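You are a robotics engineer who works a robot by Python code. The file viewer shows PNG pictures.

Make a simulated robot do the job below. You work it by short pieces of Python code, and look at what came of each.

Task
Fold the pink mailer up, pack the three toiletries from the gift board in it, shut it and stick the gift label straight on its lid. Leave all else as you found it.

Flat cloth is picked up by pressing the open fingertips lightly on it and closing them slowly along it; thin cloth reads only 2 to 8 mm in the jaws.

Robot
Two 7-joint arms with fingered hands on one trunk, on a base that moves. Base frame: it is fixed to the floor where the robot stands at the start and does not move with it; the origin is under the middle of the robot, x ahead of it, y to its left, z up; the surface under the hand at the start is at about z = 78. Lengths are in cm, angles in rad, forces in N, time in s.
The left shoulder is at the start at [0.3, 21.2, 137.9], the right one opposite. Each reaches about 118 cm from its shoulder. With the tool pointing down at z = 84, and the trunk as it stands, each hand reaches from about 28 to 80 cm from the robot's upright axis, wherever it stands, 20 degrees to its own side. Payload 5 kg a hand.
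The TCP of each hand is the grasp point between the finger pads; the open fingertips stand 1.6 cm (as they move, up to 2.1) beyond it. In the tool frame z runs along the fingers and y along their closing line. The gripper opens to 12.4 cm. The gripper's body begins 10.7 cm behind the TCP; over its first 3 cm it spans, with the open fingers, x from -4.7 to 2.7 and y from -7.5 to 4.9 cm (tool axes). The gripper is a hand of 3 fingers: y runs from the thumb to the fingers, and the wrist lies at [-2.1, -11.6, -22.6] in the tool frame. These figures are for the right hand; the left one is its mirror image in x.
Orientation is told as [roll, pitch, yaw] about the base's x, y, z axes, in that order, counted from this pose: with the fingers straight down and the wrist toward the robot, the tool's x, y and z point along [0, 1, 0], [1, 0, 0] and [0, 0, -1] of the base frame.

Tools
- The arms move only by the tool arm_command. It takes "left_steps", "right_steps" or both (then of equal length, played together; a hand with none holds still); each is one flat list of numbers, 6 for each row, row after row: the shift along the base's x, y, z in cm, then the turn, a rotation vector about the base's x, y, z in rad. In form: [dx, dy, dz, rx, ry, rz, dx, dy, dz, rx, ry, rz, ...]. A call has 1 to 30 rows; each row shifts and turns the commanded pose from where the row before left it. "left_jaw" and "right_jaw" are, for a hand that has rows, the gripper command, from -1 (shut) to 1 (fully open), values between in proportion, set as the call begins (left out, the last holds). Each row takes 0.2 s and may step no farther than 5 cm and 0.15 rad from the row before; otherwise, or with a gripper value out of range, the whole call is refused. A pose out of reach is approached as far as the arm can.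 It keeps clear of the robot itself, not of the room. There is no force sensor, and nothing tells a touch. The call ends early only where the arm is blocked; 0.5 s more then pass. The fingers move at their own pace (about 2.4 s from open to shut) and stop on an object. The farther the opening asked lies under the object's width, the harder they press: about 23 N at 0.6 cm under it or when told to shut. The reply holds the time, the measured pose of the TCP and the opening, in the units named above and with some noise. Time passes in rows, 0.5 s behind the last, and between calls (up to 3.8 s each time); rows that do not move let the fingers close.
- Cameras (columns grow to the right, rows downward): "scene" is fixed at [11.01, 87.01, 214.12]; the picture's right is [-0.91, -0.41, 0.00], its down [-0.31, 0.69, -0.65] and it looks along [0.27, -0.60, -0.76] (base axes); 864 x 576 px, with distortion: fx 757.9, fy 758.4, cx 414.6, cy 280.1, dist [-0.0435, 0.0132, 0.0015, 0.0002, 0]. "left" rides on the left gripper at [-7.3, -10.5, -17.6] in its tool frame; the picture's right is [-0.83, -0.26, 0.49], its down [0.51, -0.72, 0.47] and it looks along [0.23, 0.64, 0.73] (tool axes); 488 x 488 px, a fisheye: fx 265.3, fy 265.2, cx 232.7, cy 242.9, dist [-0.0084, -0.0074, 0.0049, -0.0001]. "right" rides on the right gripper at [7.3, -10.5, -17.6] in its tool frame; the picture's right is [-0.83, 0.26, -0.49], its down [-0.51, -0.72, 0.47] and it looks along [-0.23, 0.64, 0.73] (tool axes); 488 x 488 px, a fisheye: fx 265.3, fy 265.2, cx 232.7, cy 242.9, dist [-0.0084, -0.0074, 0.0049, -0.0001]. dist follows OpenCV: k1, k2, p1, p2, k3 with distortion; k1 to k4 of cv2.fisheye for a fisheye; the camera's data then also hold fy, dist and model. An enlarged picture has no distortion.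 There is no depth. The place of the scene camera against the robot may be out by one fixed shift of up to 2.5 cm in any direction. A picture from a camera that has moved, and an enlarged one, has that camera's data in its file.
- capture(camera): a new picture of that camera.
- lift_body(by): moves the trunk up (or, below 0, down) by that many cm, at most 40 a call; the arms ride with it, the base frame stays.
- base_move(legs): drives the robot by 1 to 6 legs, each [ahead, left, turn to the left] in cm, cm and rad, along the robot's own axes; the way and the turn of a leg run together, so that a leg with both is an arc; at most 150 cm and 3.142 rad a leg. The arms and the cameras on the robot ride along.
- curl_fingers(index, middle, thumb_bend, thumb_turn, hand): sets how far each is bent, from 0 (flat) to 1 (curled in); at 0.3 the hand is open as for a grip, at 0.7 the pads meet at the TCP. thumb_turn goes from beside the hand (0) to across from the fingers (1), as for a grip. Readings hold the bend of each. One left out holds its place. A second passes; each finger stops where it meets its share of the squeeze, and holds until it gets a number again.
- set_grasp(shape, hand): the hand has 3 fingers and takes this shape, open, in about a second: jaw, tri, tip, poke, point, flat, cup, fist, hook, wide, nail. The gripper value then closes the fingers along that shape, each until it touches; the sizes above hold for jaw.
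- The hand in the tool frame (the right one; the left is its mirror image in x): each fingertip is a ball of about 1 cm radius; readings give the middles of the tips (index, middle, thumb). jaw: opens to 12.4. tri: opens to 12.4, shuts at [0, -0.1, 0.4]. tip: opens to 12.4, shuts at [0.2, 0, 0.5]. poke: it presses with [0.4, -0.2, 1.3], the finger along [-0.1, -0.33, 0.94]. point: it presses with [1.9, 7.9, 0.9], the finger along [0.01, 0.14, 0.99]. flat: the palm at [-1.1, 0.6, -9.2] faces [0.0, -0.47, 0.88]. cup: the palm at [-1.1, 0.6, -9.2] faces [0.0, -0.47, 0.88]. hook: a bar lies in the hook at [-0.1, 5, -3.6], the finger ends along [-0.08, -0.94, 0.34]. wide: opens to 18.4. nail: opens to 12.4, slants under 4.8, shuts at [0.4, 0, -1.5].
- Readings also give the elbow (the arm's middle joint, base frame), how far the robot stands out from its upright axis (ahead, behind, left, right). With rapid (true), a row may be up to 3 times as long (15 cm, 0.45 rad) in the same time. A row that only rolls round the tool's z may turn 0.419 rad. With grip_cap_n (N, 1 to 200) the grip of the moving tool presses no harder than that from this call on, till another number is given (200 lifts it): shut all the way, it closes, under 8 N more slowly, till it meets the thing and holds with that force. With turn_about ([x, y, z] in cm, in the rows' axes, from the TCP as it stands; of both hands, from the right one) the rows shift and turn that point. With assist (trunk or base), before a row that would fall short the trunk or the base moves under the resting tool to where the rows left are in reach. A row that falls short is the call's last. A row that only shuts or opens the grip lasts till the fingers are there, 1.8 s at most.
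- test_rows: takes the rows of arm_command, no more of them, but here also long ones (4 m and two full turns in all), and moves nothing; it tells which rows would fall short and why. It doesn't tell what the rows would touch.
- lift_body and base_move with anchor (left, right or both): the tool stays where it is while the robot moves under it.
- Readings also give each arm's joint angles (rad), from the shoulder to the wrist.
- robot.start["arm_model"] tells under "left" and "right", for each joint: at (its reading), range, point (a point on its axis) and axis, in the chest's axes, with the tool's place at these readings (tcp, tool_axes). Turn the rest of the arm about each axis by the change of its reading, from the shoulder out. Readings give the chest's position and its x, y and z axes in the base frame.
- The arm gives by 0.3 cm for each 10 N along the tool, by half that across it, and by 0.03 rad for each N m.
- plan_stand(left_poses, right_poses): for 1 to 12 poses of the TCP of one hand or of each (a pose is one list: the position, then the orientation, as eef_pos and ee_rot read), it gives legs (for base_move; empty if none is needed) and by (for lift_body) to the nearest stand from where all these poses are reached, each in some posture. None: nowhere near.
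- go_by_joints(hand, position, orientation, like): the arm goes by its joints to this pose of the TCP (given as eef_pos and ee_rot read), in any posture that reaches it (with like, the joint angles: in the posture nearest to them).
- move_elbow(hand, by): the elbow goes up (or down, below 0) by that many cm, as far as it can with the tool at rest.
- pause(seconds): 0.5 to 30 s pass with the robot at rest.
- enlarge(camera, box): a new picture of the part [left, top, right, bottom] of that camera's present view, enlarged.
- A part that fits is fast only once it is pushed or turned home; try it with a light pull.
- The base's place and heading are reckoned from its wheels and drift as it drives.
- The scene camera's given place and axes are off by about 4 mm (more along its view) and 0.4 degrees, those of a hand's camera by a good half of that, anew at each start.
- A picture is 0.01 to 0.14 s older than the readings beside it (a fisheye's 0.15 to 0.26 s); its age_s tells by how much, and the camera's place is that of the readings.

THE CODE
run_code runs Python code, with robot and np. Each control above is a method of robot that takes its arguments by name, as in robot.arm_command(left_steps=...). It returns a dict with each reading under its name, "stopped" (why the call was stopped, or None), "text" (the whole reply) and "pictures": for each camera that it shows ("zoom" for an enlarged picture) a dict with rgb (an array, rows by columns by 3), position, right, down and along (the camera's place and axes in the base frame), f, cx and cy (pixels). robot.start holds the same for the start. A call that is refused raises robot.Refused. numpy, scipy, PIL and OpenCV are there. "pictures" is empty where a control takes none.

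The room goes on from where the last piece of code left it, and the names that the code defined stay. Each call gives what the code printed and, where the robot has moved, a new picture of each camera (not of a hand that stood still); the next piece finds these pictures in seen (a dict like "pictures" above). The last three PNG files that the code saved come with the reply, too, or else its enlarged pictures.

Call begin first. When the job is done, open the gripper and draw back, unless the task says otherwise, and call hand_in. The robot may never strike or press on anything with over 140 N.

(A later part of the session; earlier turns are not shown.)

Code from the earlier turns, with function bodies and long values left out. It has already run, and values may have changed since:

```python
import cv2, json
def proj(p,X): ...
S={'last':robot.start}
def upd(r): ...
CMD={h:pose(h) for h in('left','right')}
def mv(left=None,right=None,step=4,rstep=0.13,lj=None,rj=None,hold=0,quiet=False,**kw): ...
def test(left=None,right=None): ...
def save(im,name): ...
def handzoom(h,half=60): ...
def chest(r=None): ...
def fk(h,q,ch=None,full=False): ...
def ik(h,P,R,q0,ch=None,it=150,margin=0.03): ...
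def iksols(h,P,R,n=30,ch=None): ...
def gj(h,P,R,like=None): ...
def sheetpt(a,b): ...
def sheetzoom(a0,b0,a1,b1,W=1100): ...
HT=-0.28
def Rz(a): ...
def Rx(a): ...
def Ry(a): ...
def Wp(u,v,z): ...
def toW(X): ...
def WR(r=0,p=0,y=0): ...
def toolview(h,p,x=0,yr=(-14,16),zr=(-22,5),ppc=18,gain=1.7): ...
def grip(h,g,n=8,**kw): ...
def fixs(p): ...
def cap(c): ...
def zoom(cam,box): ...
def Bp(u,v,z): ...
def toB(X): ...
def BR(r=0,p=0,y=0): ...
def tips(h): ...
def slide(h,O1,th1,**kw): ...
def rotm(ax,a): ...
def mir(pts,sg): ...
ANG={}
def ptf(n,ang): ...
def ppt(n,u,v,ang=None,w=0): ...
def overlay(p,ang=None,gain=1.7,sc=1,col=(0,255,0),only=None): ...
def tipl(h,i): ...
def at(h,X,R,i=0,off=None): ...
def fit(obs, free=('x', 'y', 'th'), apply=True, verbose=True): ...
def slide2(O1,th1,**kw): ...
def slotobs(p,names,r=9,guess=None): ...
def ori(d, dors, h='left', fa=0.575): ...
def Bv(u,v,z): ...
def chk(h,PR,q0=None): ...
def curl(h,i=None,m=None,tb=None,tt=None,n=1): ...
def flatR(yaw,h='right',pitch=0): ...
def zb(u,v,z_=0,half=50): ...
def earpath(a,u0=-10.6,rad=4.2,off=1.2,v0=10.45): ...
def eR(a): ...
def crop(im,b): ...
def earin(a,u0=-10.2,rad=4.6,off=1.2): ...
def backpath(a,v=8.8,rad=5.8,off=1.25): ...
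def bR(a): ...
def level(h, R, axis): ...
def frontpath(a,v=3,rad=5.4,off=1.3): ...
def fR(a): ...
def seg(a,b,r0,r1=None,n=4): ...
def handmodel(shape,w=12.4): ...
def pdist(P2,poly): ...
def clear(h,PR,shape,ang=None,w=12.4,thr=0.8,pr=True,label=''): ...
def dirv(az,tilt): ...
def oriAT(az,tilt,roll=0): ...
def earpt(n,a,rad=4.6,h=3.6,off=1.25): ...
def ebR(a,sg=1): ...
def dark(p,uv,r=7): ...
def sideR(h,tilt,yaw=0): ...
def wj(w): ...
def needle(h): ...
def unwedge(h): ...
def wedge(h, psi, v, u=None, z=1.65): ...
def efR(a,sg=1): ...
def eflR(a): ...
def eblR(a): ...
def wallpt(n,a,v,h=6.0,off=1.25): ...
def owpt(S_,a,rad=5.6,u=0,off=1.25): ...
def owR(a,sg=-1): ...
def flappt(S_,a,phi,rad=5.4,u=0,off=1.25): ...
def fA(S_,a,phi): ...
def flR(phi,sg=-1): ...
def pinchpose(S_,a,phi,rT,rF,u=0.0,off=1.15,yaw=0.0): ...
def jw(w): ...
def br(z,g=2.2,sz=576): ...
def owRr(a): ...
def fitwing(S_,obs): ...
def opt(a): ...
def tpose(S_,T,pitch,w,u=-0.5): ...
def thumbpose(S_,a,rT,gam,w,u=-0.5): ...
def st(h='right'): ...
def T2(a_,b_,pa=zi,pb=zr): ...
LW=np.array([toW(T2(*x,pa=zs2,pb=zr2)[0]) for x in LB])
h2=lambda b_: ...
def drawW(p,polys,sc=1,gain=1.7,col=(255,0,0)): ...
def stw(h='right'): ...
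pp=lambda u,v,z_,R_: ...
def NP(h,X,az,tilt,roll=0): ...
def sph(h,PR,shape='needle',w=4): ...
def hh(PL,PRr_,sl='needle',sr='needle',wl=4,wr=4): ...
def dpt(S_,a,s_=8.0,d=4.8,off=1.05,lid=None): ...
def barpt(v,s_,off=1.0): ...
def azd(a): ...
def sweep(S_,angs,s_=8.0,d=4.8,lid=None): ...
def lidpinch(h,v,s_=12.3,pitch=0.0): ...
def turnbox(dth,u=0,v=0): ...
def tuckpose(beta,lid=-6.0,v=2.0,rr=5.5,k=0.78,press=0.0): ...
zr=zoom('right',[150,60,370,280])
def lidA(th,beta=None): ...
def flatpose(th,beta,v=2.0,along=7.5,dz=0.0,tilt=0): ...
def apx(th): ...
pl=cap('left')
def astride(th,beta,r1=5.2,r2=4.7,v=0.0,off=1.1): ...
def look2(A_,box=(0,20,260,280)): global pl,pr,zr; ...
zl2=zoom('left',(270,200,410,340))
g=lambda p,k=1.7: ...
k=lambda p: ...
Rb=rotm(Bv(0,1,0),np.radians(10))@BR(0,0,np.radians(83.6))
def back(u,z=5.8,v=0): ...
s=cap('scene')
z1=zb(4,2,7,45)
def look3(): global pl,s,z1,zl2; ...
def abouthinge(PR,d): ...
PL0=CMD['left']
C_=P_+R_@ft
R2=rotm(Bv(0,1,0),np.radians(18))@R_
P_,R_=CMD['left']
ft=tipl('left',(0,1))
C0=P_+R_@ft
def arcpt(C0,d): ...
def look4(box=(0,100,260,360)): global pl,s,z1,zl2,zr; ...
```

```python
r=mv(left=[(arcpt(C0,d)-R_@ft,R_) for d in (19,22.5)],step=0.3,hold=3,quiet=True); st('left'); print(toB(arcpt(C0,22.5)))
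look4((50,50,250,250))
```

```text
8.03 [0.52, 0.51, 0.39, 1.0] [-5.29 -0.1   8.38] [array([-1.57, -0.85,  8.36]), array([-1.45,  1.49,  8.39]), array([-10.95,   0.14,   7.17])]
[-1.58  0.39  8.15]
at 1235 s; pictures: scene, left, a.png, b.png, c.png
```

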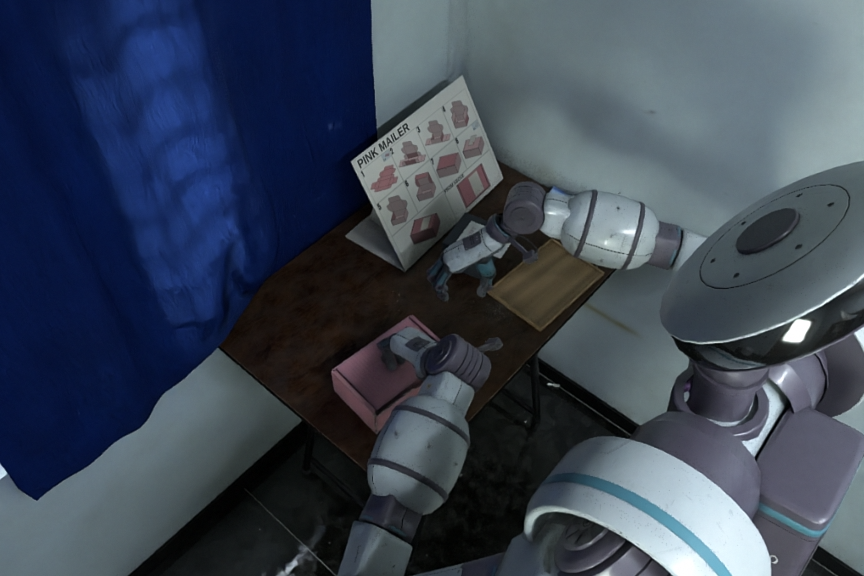

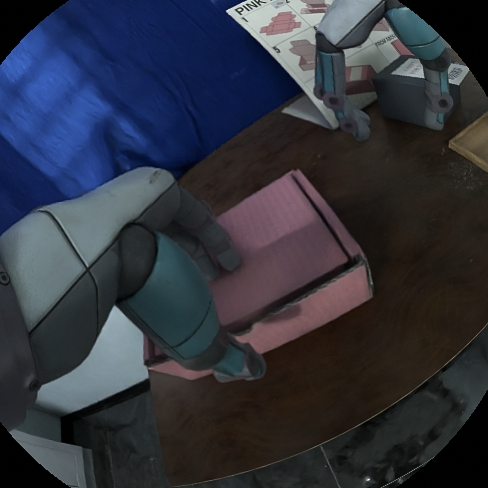

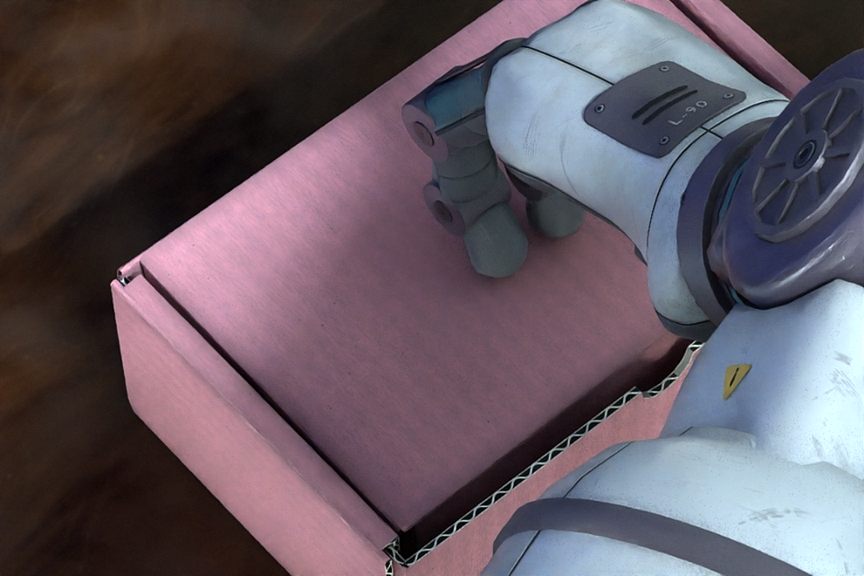

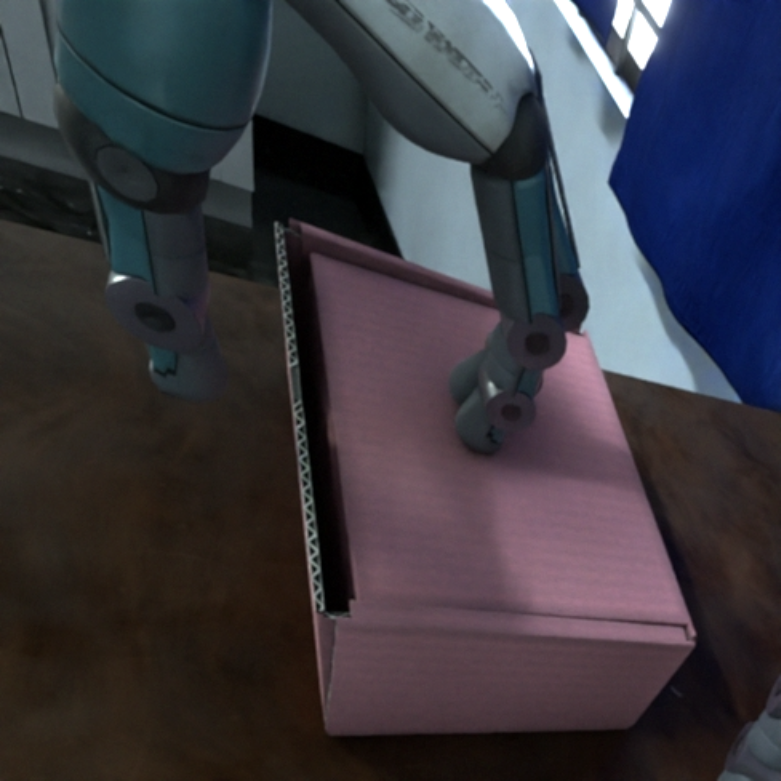

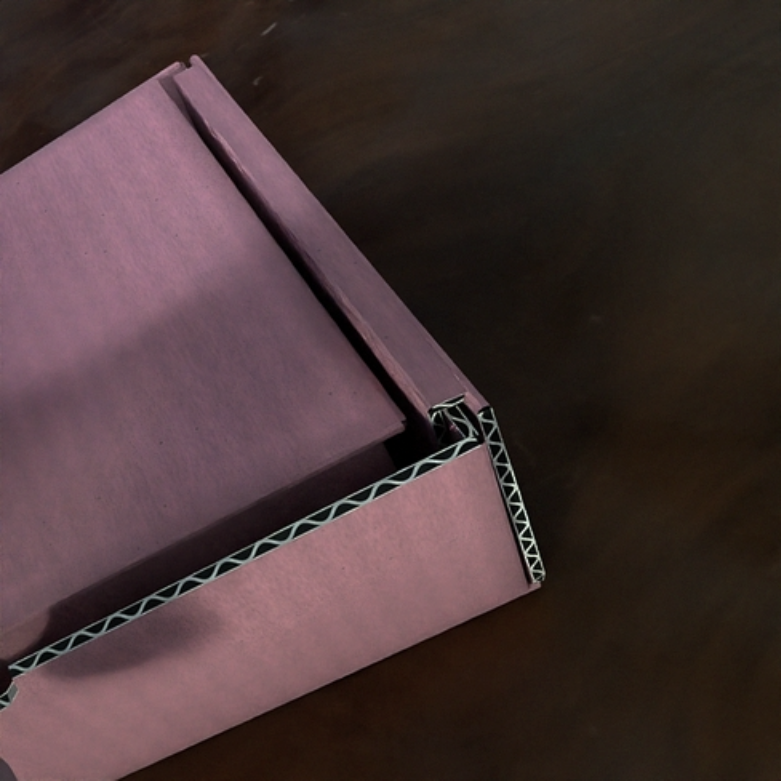

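```python
r=upd(robot.pause(seconds=2))
r=mv(left=[(arcpt(C0,d)-R_@ft,R_) for d in (19,14)],step=0.25,hold=4,quiet=True); st('left')
look4((50,50,250,250))
```

```text
7.93 [0.53, 0.52, 0.39, 1.0] [-5.01 -0.23  9.36] [array([-1.31, -0.88,  9.4 ]), array([-1.2 ,  1.28,  9.35]), array([-10.67,   0.04,   8.22])]
at 1239 s; pictures: scene, left, a.png, b.png, c.png
```

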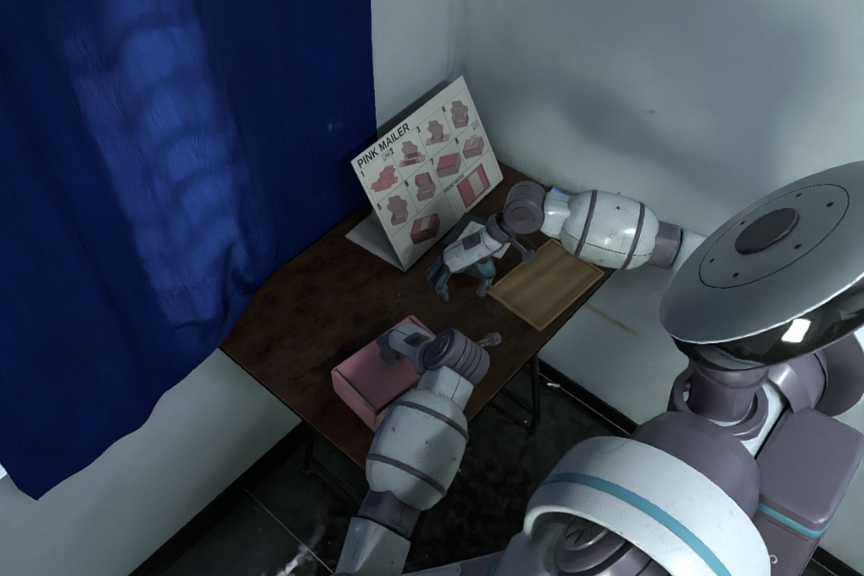

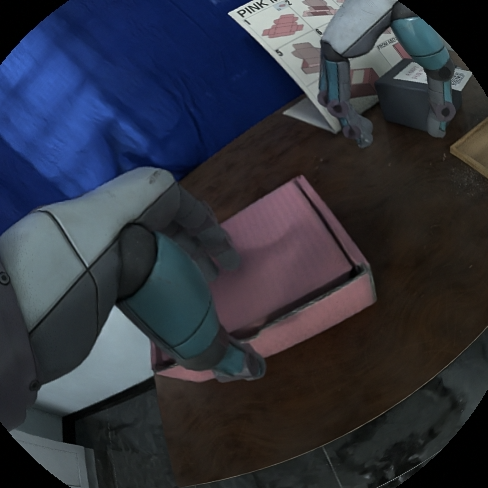

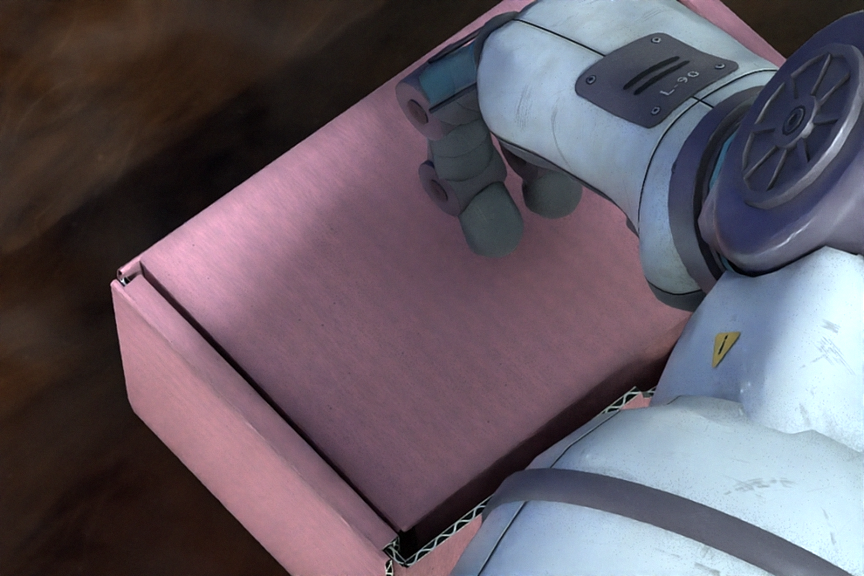

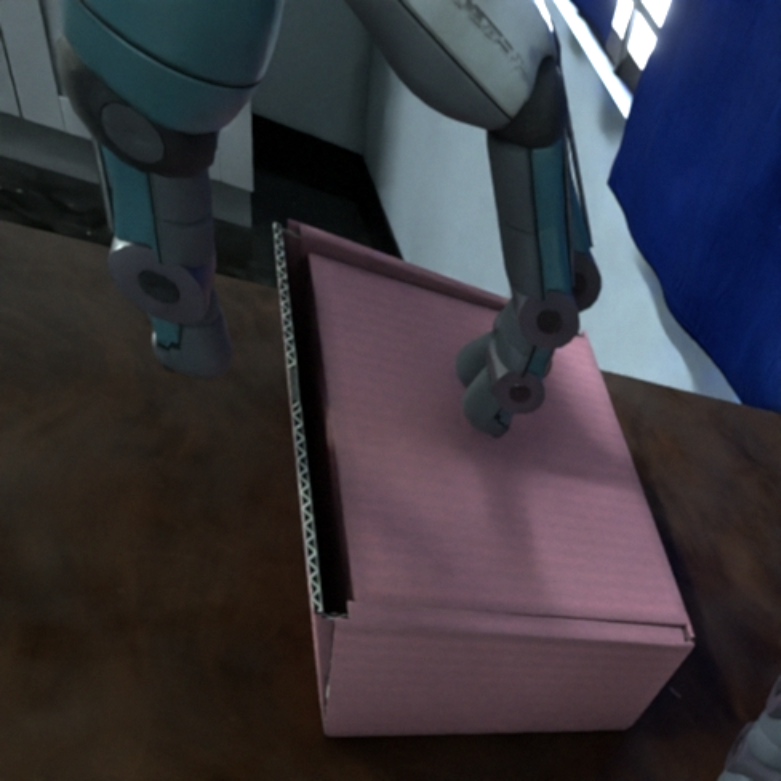

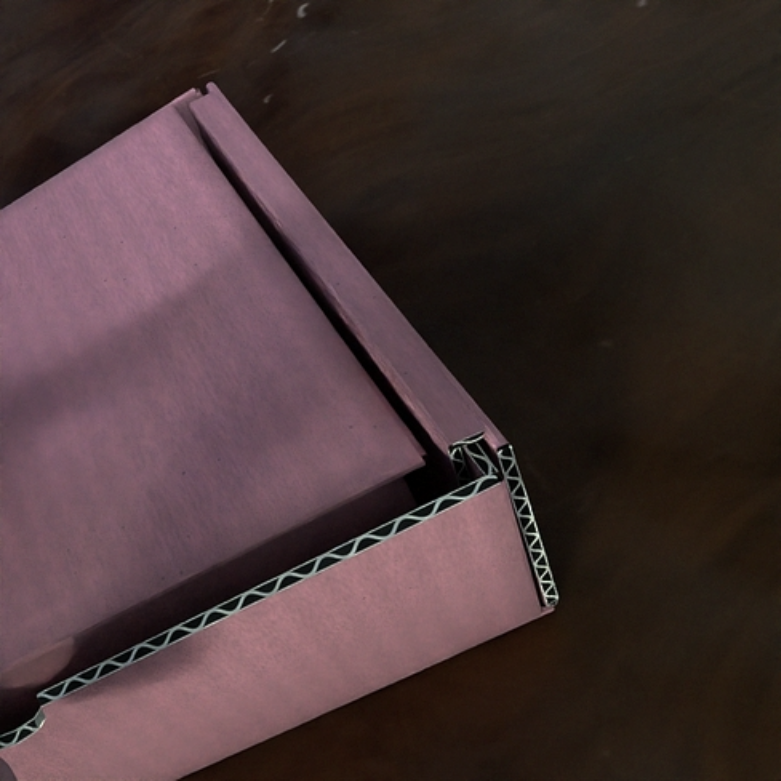

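```python
P_,R_=CMD['left']
r=mv(left=[(P_+np.array([0,0,6]),R_),(Bp(-8,10,22),BR(0,-0.3,0))],step=3,quiet=True)
r=mv(left=(Bp(-14,16,20),BR(0,-0.5,0)),step=3,quiet=True)
s=cap('scene'); z1=zb(0,0,5,48); pl=cap('left'); zr=zoom('right',(50,50,250,250))
save(g(z1,2),'a.png'); save(cv2.resize(g(zr),None,fx=1.6,fy=1.6),'b.png')
```

```text
at 1242 s; pictures: scene, left, a.png, b.png
```

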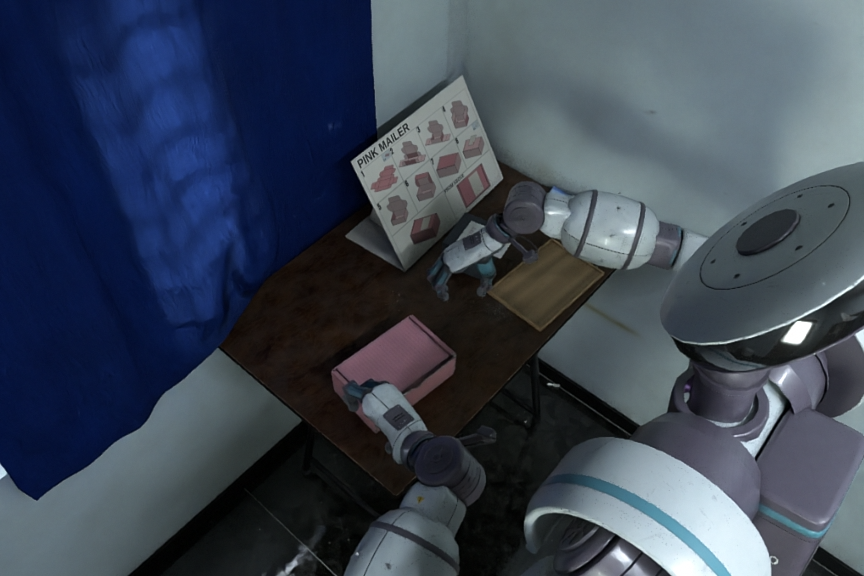

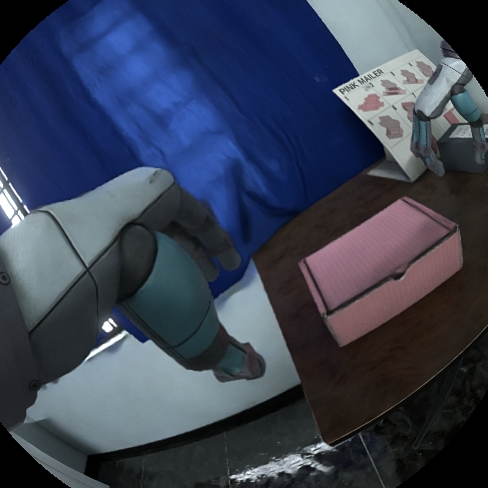

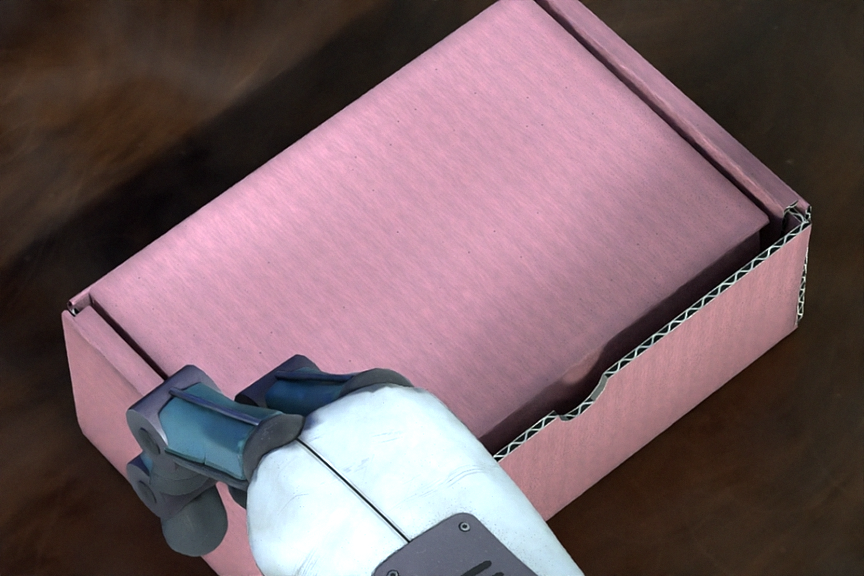

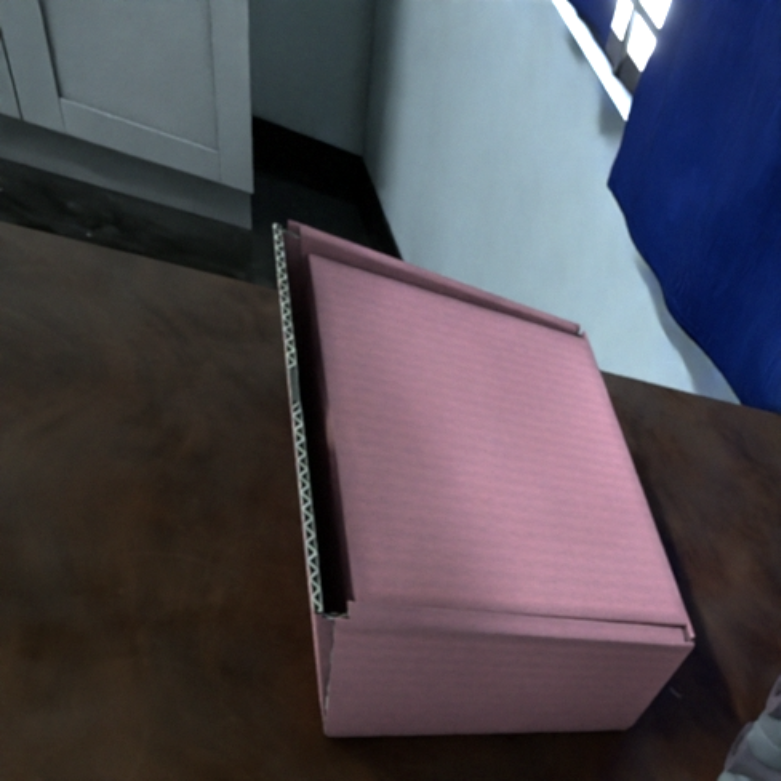

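```python
ANG.update(lidA(-3,88))
obs=[(z1,'lid',14.15,9.65,(91,294)),(z1,'lid',27.15,-9.65,(768,217)),(z1,'F',-14,1,(555,415)),(z1,'F',-14,-1,(607,376)),(z1,'F',-14,-10.45,(810,222)),(z1,'F',-6.7,-10.45,(795,331)),
 (zr,'lid',27.15,9.65,k((310,254))),(zr,'F',-14,10.45,k((276,225))),(zr,'F',-14,-10.45,k((318,612))),(zr,'lid',14.15,-9.65,k((685,622))),(zr,'F',-6.7,-10.45,k((325,732)))]
fit(obs,('x','y','th','lid','F'))
print(180-ANG['B']-ANG['lid'])
r=mv(left=(Bp(-1,3,20),BR(0,0,0)),step=3,quiet=True)
r=upd(robot.set_grasp(shape='wide',hand='left')); st('left')
r=mv(left=(Bp(-0.3,3,19),BR(0,0,0)),lj=0.75,hold=3,quiet=True); st('left'); print(S['last']['left_fingertips'])
```

```text
{'x': 52.108, 'y': 8.021, 'th': -0.421, 'lid': 92.785, 'F': 85.612} res [0.26 0.19 0.29 0.03 0.04 0.13 0.09 0.07 0.12 0.15 0.32] W [50.23  5.2  78.  ] -0.141
-1.5846608909654805
17.52 [0.18, 0.18, 0.0, 1.0] [-0.82  2.93 19.97] [array([ 8.82,  2.1 , 21.59]), array([ 8.89,  4.44, 21.55]), array([-10.94,   3.01,  21.62])]
16.17 [0.25, 0.23, 0.0, 1.0] [-0.15  2.99 18.93] [array([ 8.42,  2.14, 19.72]), array([ 8.77,  4.47, 19.72]), array([-8.92,  3.11, 19.59])]
[[-0.81, 8.58, -0.76], [1.52, 8.92, -0.75], [0.08, -8.77, -0.7]]
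at 1246 s; pictures: scene, left
```

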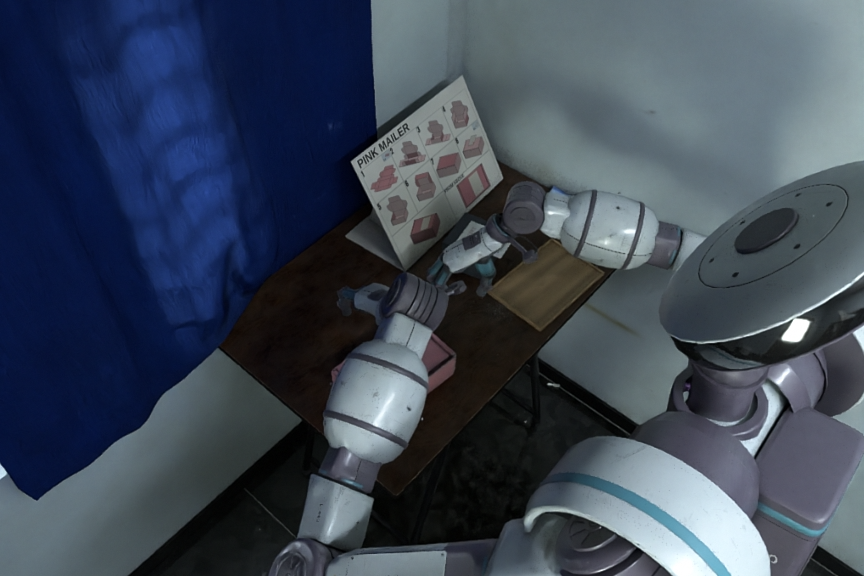

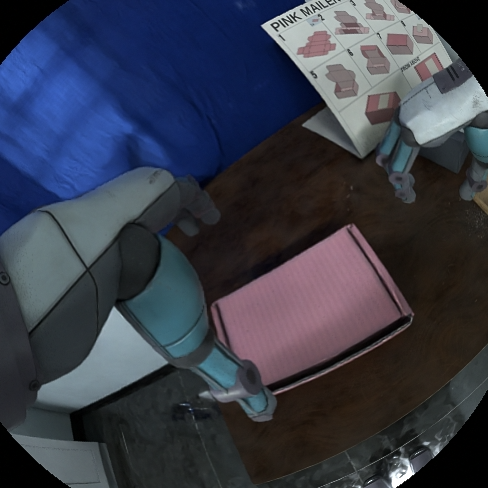

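```python
r=mv(left=(Bp(-0.25,2.5,10),BR(0,0,0)),lj=0.9,step=3,quiet=True); st('left')
r=mv(left=(Bp(-0.25,2.5,5.6),BR(0,0,0)),step=1.2,quiet=True); st('left')
r=mv(left=CMD['left'],lj=0.42,hold=6,quiet=True,grip_cap_n=15); st('left')
zr=zoom('right',(50,50,250,250)); save(cv2.resize(g(zr),None,fx=1.6,fy=1.6),'b.png')
```

```text
17.48 [0.18, 0.19, 0.0, 1.0] [-0.19  2.38 10.02] [array([ 9.4 ,  1.53, 11.55]), array([ 9.51,  3.99, 11.28]), array([-9.99,  2.44, 11.5 ])]
17.48 [0.18, 0.19, 0.0, 1.0] [-0.12  2.32  5.49] [array([9.47, 1.48, 7.02]), array([9.58, 3.94, 6.75]), array([-9.92,  2.38,  6.97])]
13.79 [0.28, 0.29, 0.09, 0.98] [-0.05  2.37  5.82] [array([7.61, 1.45, 5.8 ]), array([7.37, 3.9 , 5.57]), array([-8.09,  2.43,  6.  ])]
at 1251 s; pictures: scene, left, b.png
```

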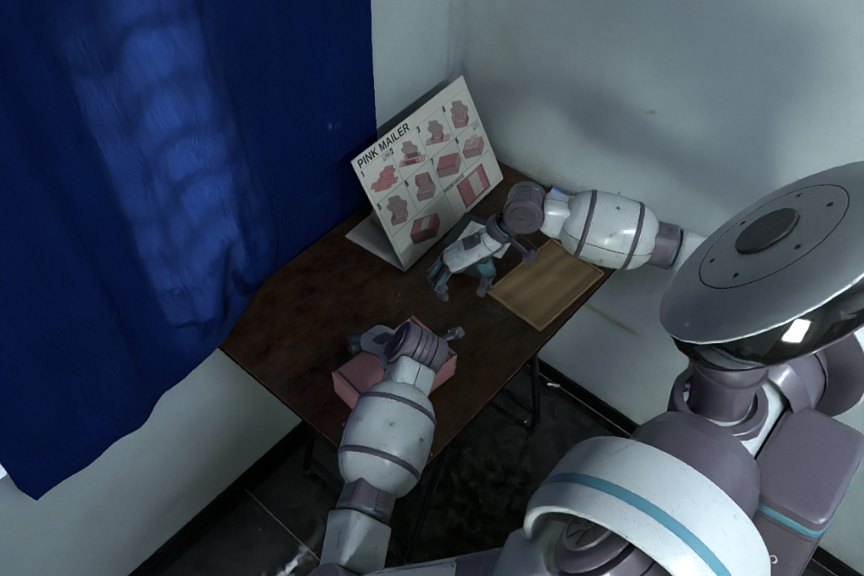

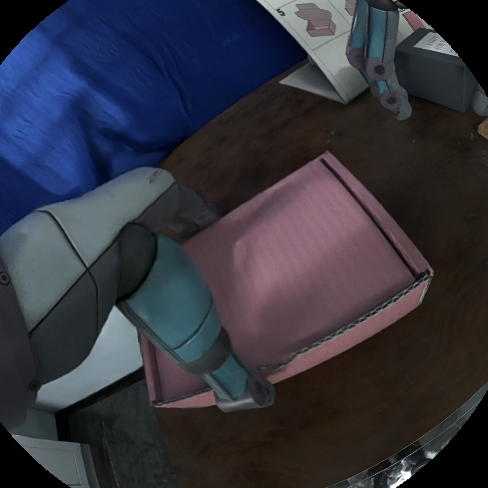

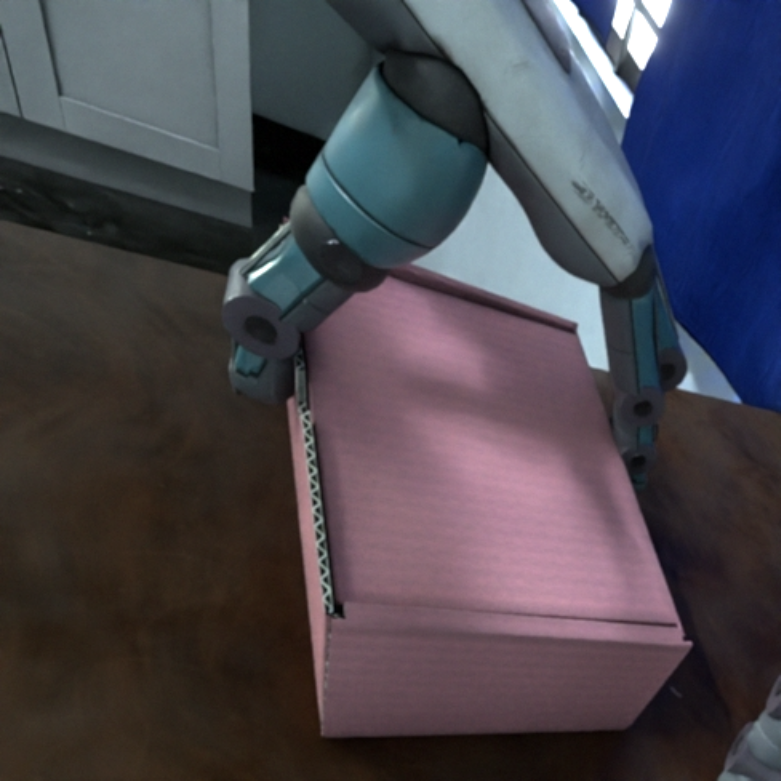

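```python
r=upd(robot.pause(seconds=2))
r=mv(left=CMD['left'],lj=0.9,hold=6,quiet=True); st('left')
r=mv(left=(Bp(-0.25,2.5,14),BR(0,0,0)),step=2,quiet=True,grip_cap_n=200)
r=mv(left=(Bp(-14,18,22),BR(0,-0.5,0)),step=3,quiet=True)
r=upd(robot.set_grasp(shape='jaw',hand='left'))
s=cap('scene'); z1=zb(0,0,5,52); pl=cap('left'); zr=zoom('right',(50,50,250,250))
save(g(z1,1.6),'a.png'); save(cv2.resize(g(zr),None,fx=1.6,fy=1.6),'b.png')
zs=zoom('scene',(440,150,520,215)); save(g(zs,1.5),'c.png')
```

```text
17.43 [0.17, 0.19, 0.0, 1.0] [-0.07  2.37  5.46] [array([9.63, 1.36, 6.97]), array([9.62, 3.98, 6.91]), array([-9.87,  2.32,  7.04])]
at 1260 s; pictures: scene, left, a.png, b.png, c.png
```

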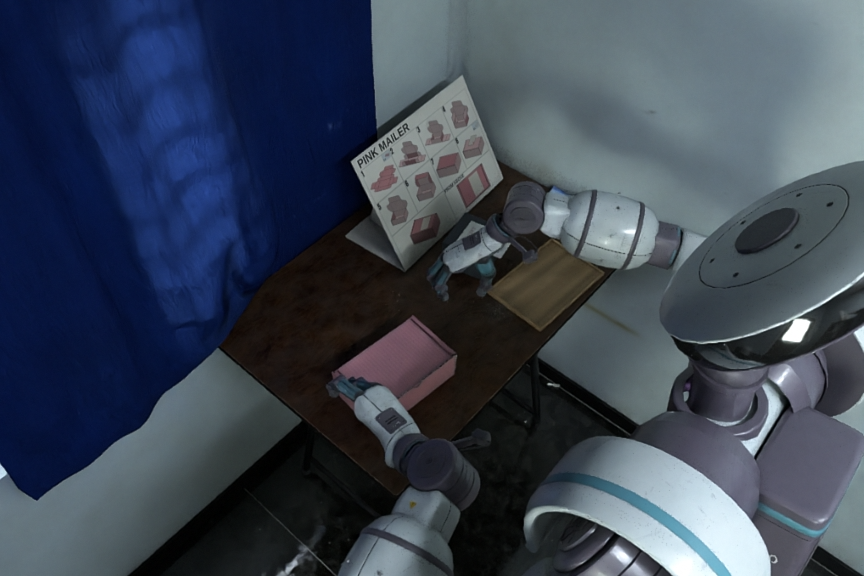

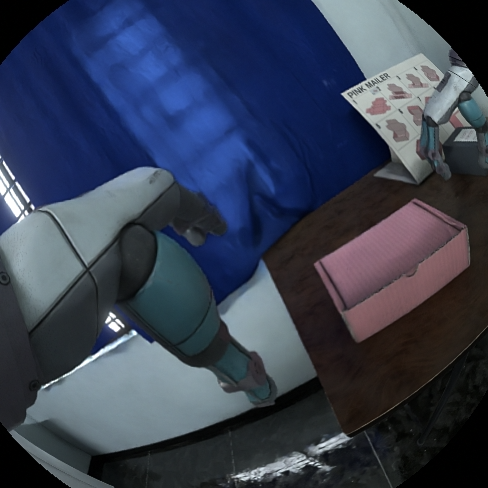

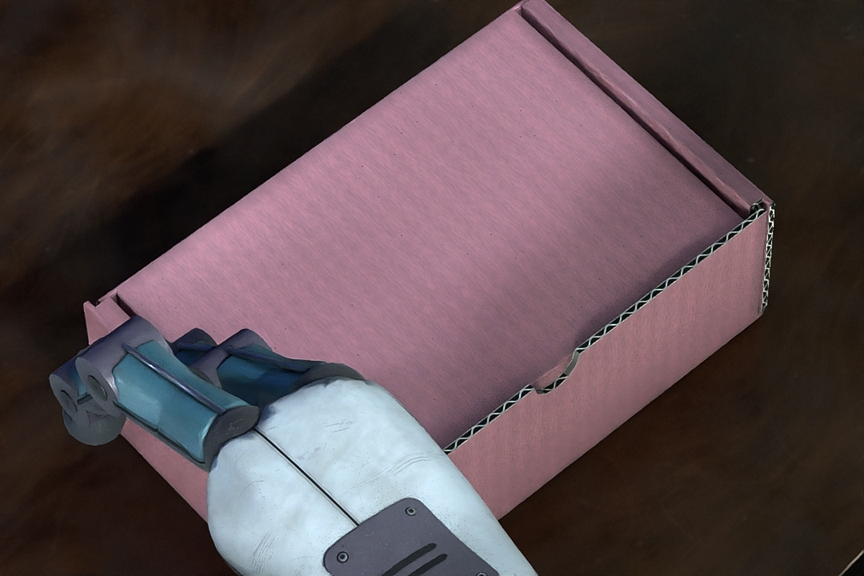

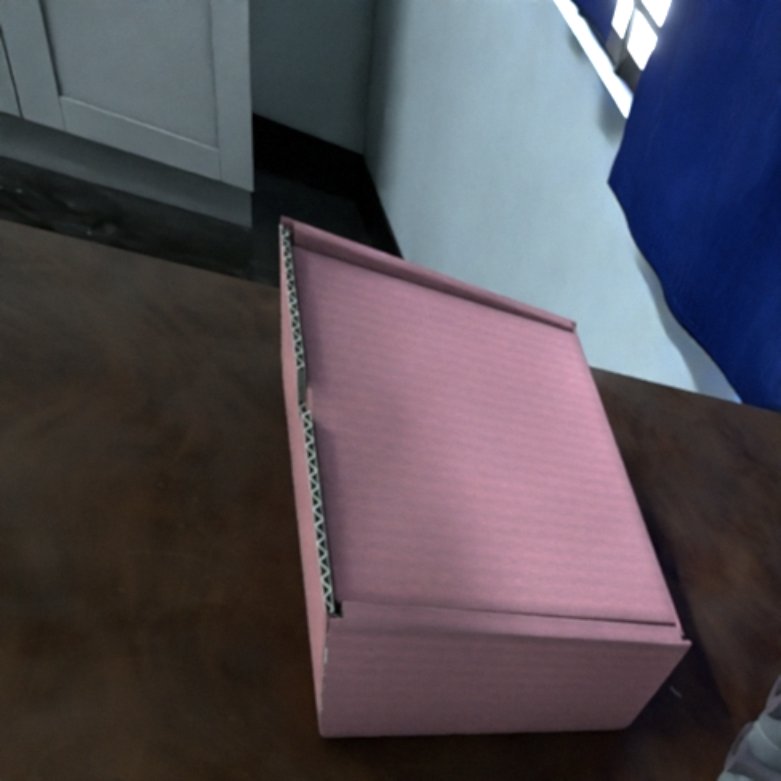

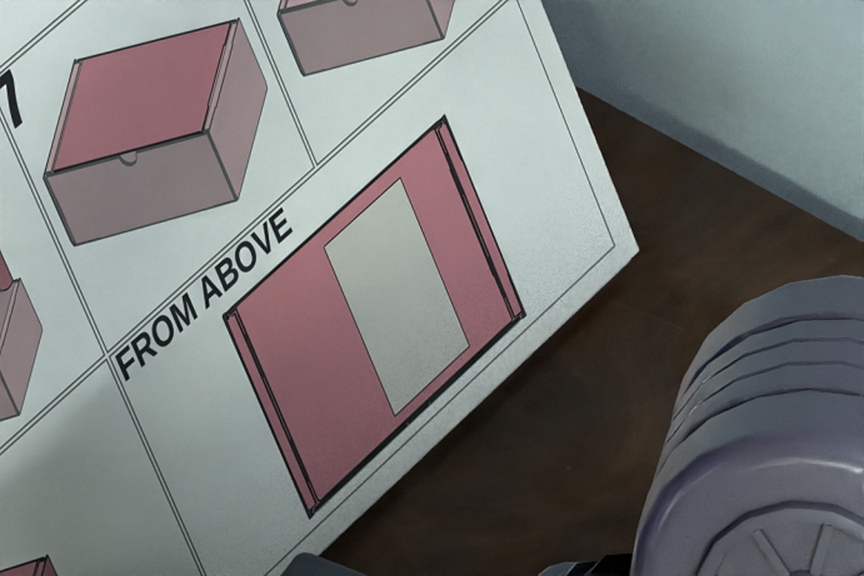

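```python
Hh=cv2.getPerspectiveTransform(np.float32([(223,317),(445,116),(525,316),(309,517)]),np.float32([(6.85,11),(6.85,-11),(-6.85,-11),(-6.85,11)]))
Lc=cv2.perspectiveTransform(np.float32([[(325,245),(401,178),(469,346),(394,415)]]),Hh)[0]; print(Lc.round(2),Lc.mean(0))
zs=zoom('scene',(440,115,510,170)); save(g(zs,1.5),'a.png')
r=mv(right=[(Bp(0,-22,20),BR(0,0,0.6)),(Wp(50,-26,97),WR(0,-0.1,0.1))],step=3,rj=jw(4),quiet=True)
pr=cap('right'); save(drawW(pr,[LW],2) if True else None,'b.png'); print(LW)
s=cap('scene')
```

```text
[[ 5.86  1.61]
 [ 5.76 -5.91]
 [-5.73 -5.88]
 [-5.7   1.75]] [ 0.05 -2.11]
[[ 63.29 -37.6   85.4 ]
 [ 61.87 -30.07  85.42]
 [ 50.58 -32.1   85.42]
 [ 52.03 -39.64  85.35]]
at 1263 s; pictures: scene, right, left, a.png, b.png
```

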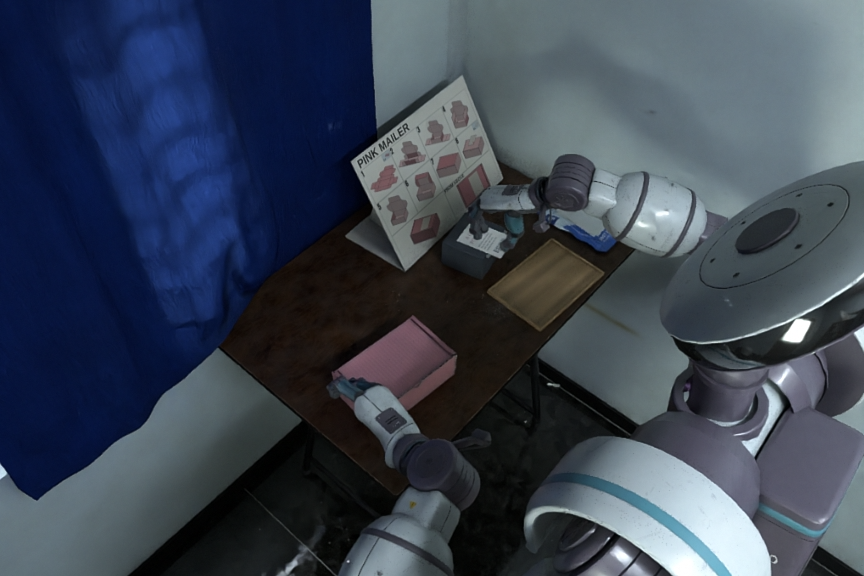

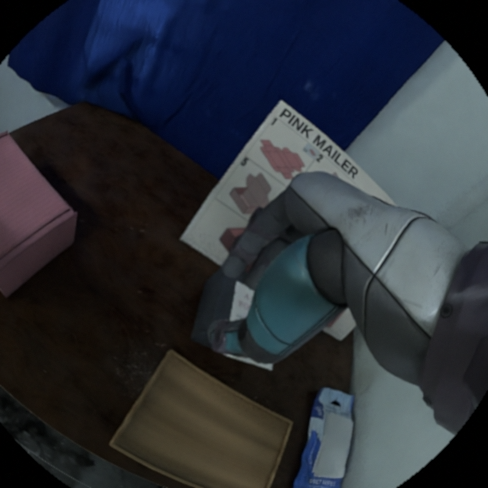

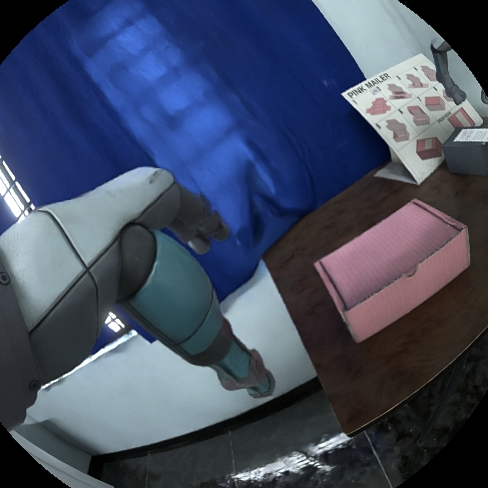

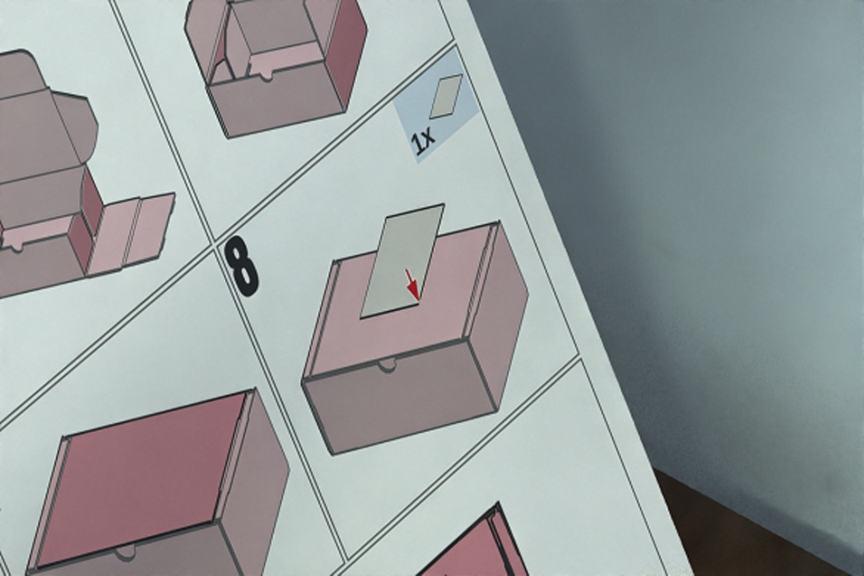

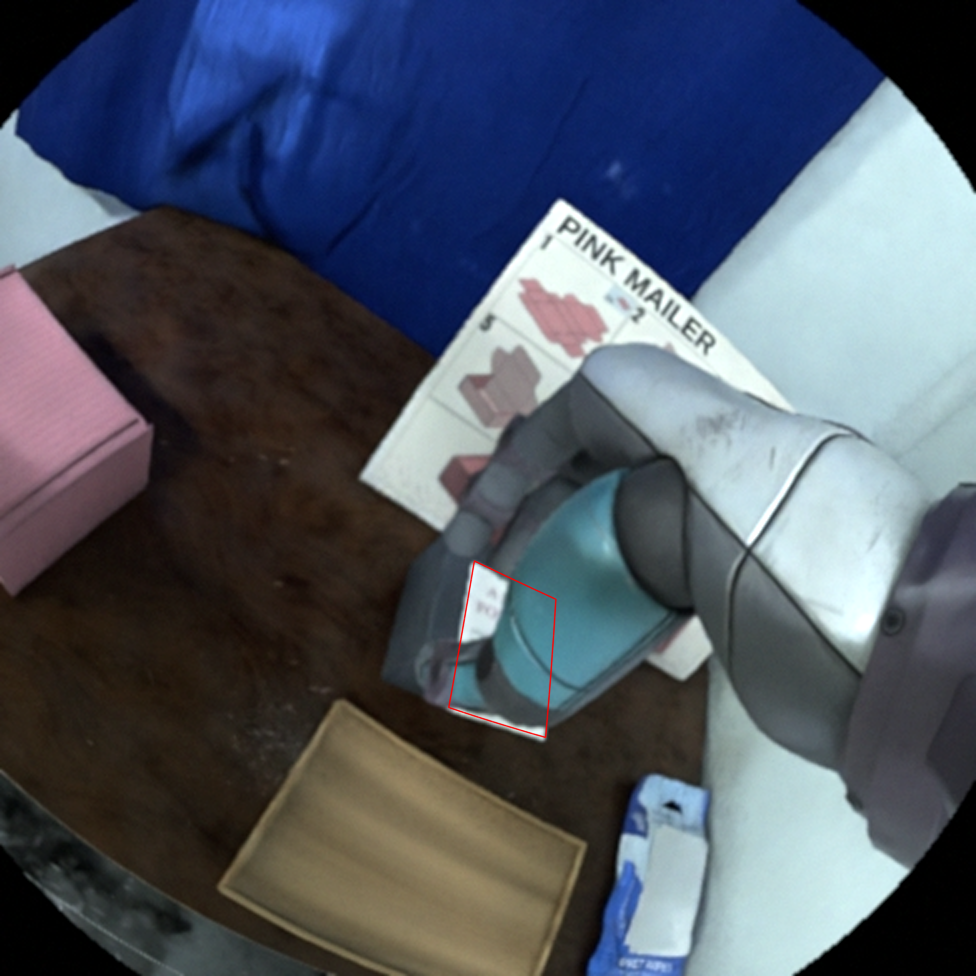

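```python
LWa=np.array(LW); ne=(LWa[2]+LWa[3])/2; fe=(LWa[0]+LWa[1])/2; ld=(fe-ne)/np.linalg.norm(fe-ne); lyaw=np.arctan2(ld[1],ld[0]); print(ne,ld,lyaw)
phi=28
Rg=WR(0,-np.radians(90-phi),lyaw)
Pg=Wp(*(ne+ld*1.0+np.array([0,0,0.2])))
def lowparts(h,PR,shape='jaw',w=3):
    n_,c_,r_=sph(h,PR,shape,w); out={}
    for n,c,rr in zip(n_,c_,r_):
        q=toW(c); v=q[2]-rr-78
        if n not in out or v<out[n][0]: out[n]=(round(float(v),1),q.round(1).tolist())
    return out
print(lowparts('right',(Pg,Rg)))
Pp=Pg-6*Wp(*ld)+6*Wp(0,0,0)+np.array([0,0,1.0]) if False else Pg-6*(Rz(HT)@ld)+np.array([0,0,1.0])
Wg=[(Wp(46,-33,95),WR(0,-0.6,lyaw)),(Pp+np.array([0,0,3]),Rg),(Pp,Rg),(Pg,Rg)]
print(test(right=Wg)['text']); chk('right',(Pg,Rg))
```

```text
[ 51.3  -35.87  85.39] [0.98 0.18 0.  ] 0.17889185710750033
{'palm': (7.5, [36.0, -40.7, 87.2]), 'wrist': (2.7, [27.7, -42.3, 86.0]), 'cam': (4.8, [30.2, -32.3, 84.7]), 'index': (8.4, [53.9, -34.6, 87.5]), 'middle': (8.5, [54.3, -37.0, 87.5]), 'thumb': (3.9, [51.4, -35.9, 83.0])}
every row is in reach
right fingertips at the last pose, as now bent (base frame): [[44.4, -31.3, 88.2], [44.2, -33.8, 88.2], [41.3, -31.9, 82.9]]
every row is in reach
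right fingertips at the last pose, as now bent (base frame): [[44.4, -31.3, 88.2], [44.2, -33.8, 88.2], [41.3, -31.9, 82.9]]
right e 0.0 q [-0.08  0.85 -0.18  1.49  0.62  0.57  0.2 ] mg 1.02 elbow [-55.13 -55.6   27.28] wrist [-15.63 -50.19   7.95]
at 1265 s; pictures: scene
```

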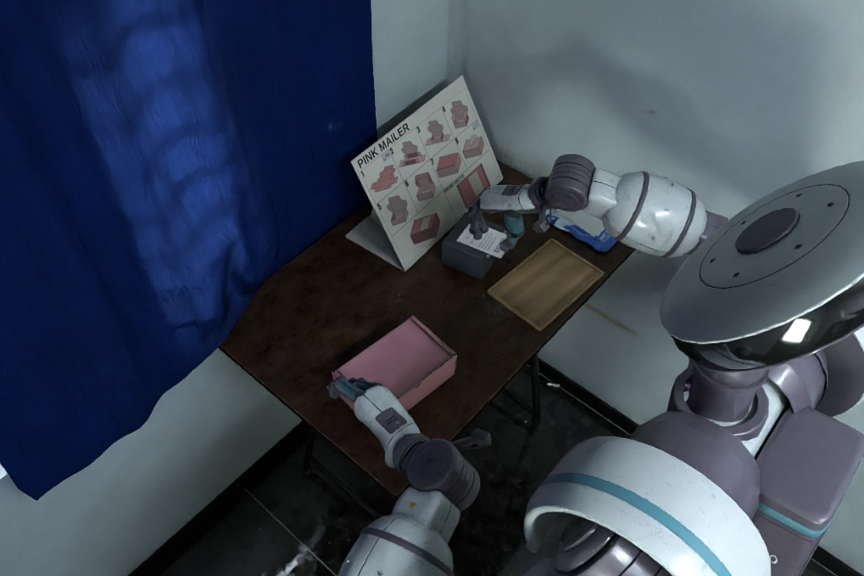

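```python
r=mv(right=Wg[:3],left=[(Wp(44,8,102),WR(0,-0.5,-0.3)),(Wp(50,-8,98),WR(0,-0.6,-0.5))],step=3,rj=jw(3.0),lj=jw(2),hold=1,quiet=True)
stw('right'); print(hh(CMD['left'],(Pg,Rg),'jaw','jaw',2,3))
s=cap('scene'); pr=cap('right'); pl=cap('left')
def zw(cam,p,X,half):
    a,b=proj(p,X)[0]; m=487-half
    a=np.clip(a,half,m); b=np.clip(b,half,m)
    return zoom(cam,[a-half,b-half,a+half,b+half])
zr=zw('right',pr,Wp(*ne),70); zl=zw('left',pl,Wp(*ne),60)
a,b=proj(s,Wp(*ne))[0]; z1=zoom('scene',[a-60,b-40,a+60,b+40])
save(drawW(z1,[LW],1,1.6),'a.png'); save(drawW(zr,[LW],1.6,1.6),'b.png'); save(drawW(zl,[LW],1.6,1.6),'c.png')
```

```text
2.97 [ 46.14 -37.05  86.8 ] [array([ 47.62, -35.88,  88.75]), array([ 48.  , -38.34,  88.82]), array([ 45.28, -37.24,  84.33])]
(24.4, 'index', 'index')
at 1270 s; pictures: scene, right, left, a.png, b.png, c.png
```

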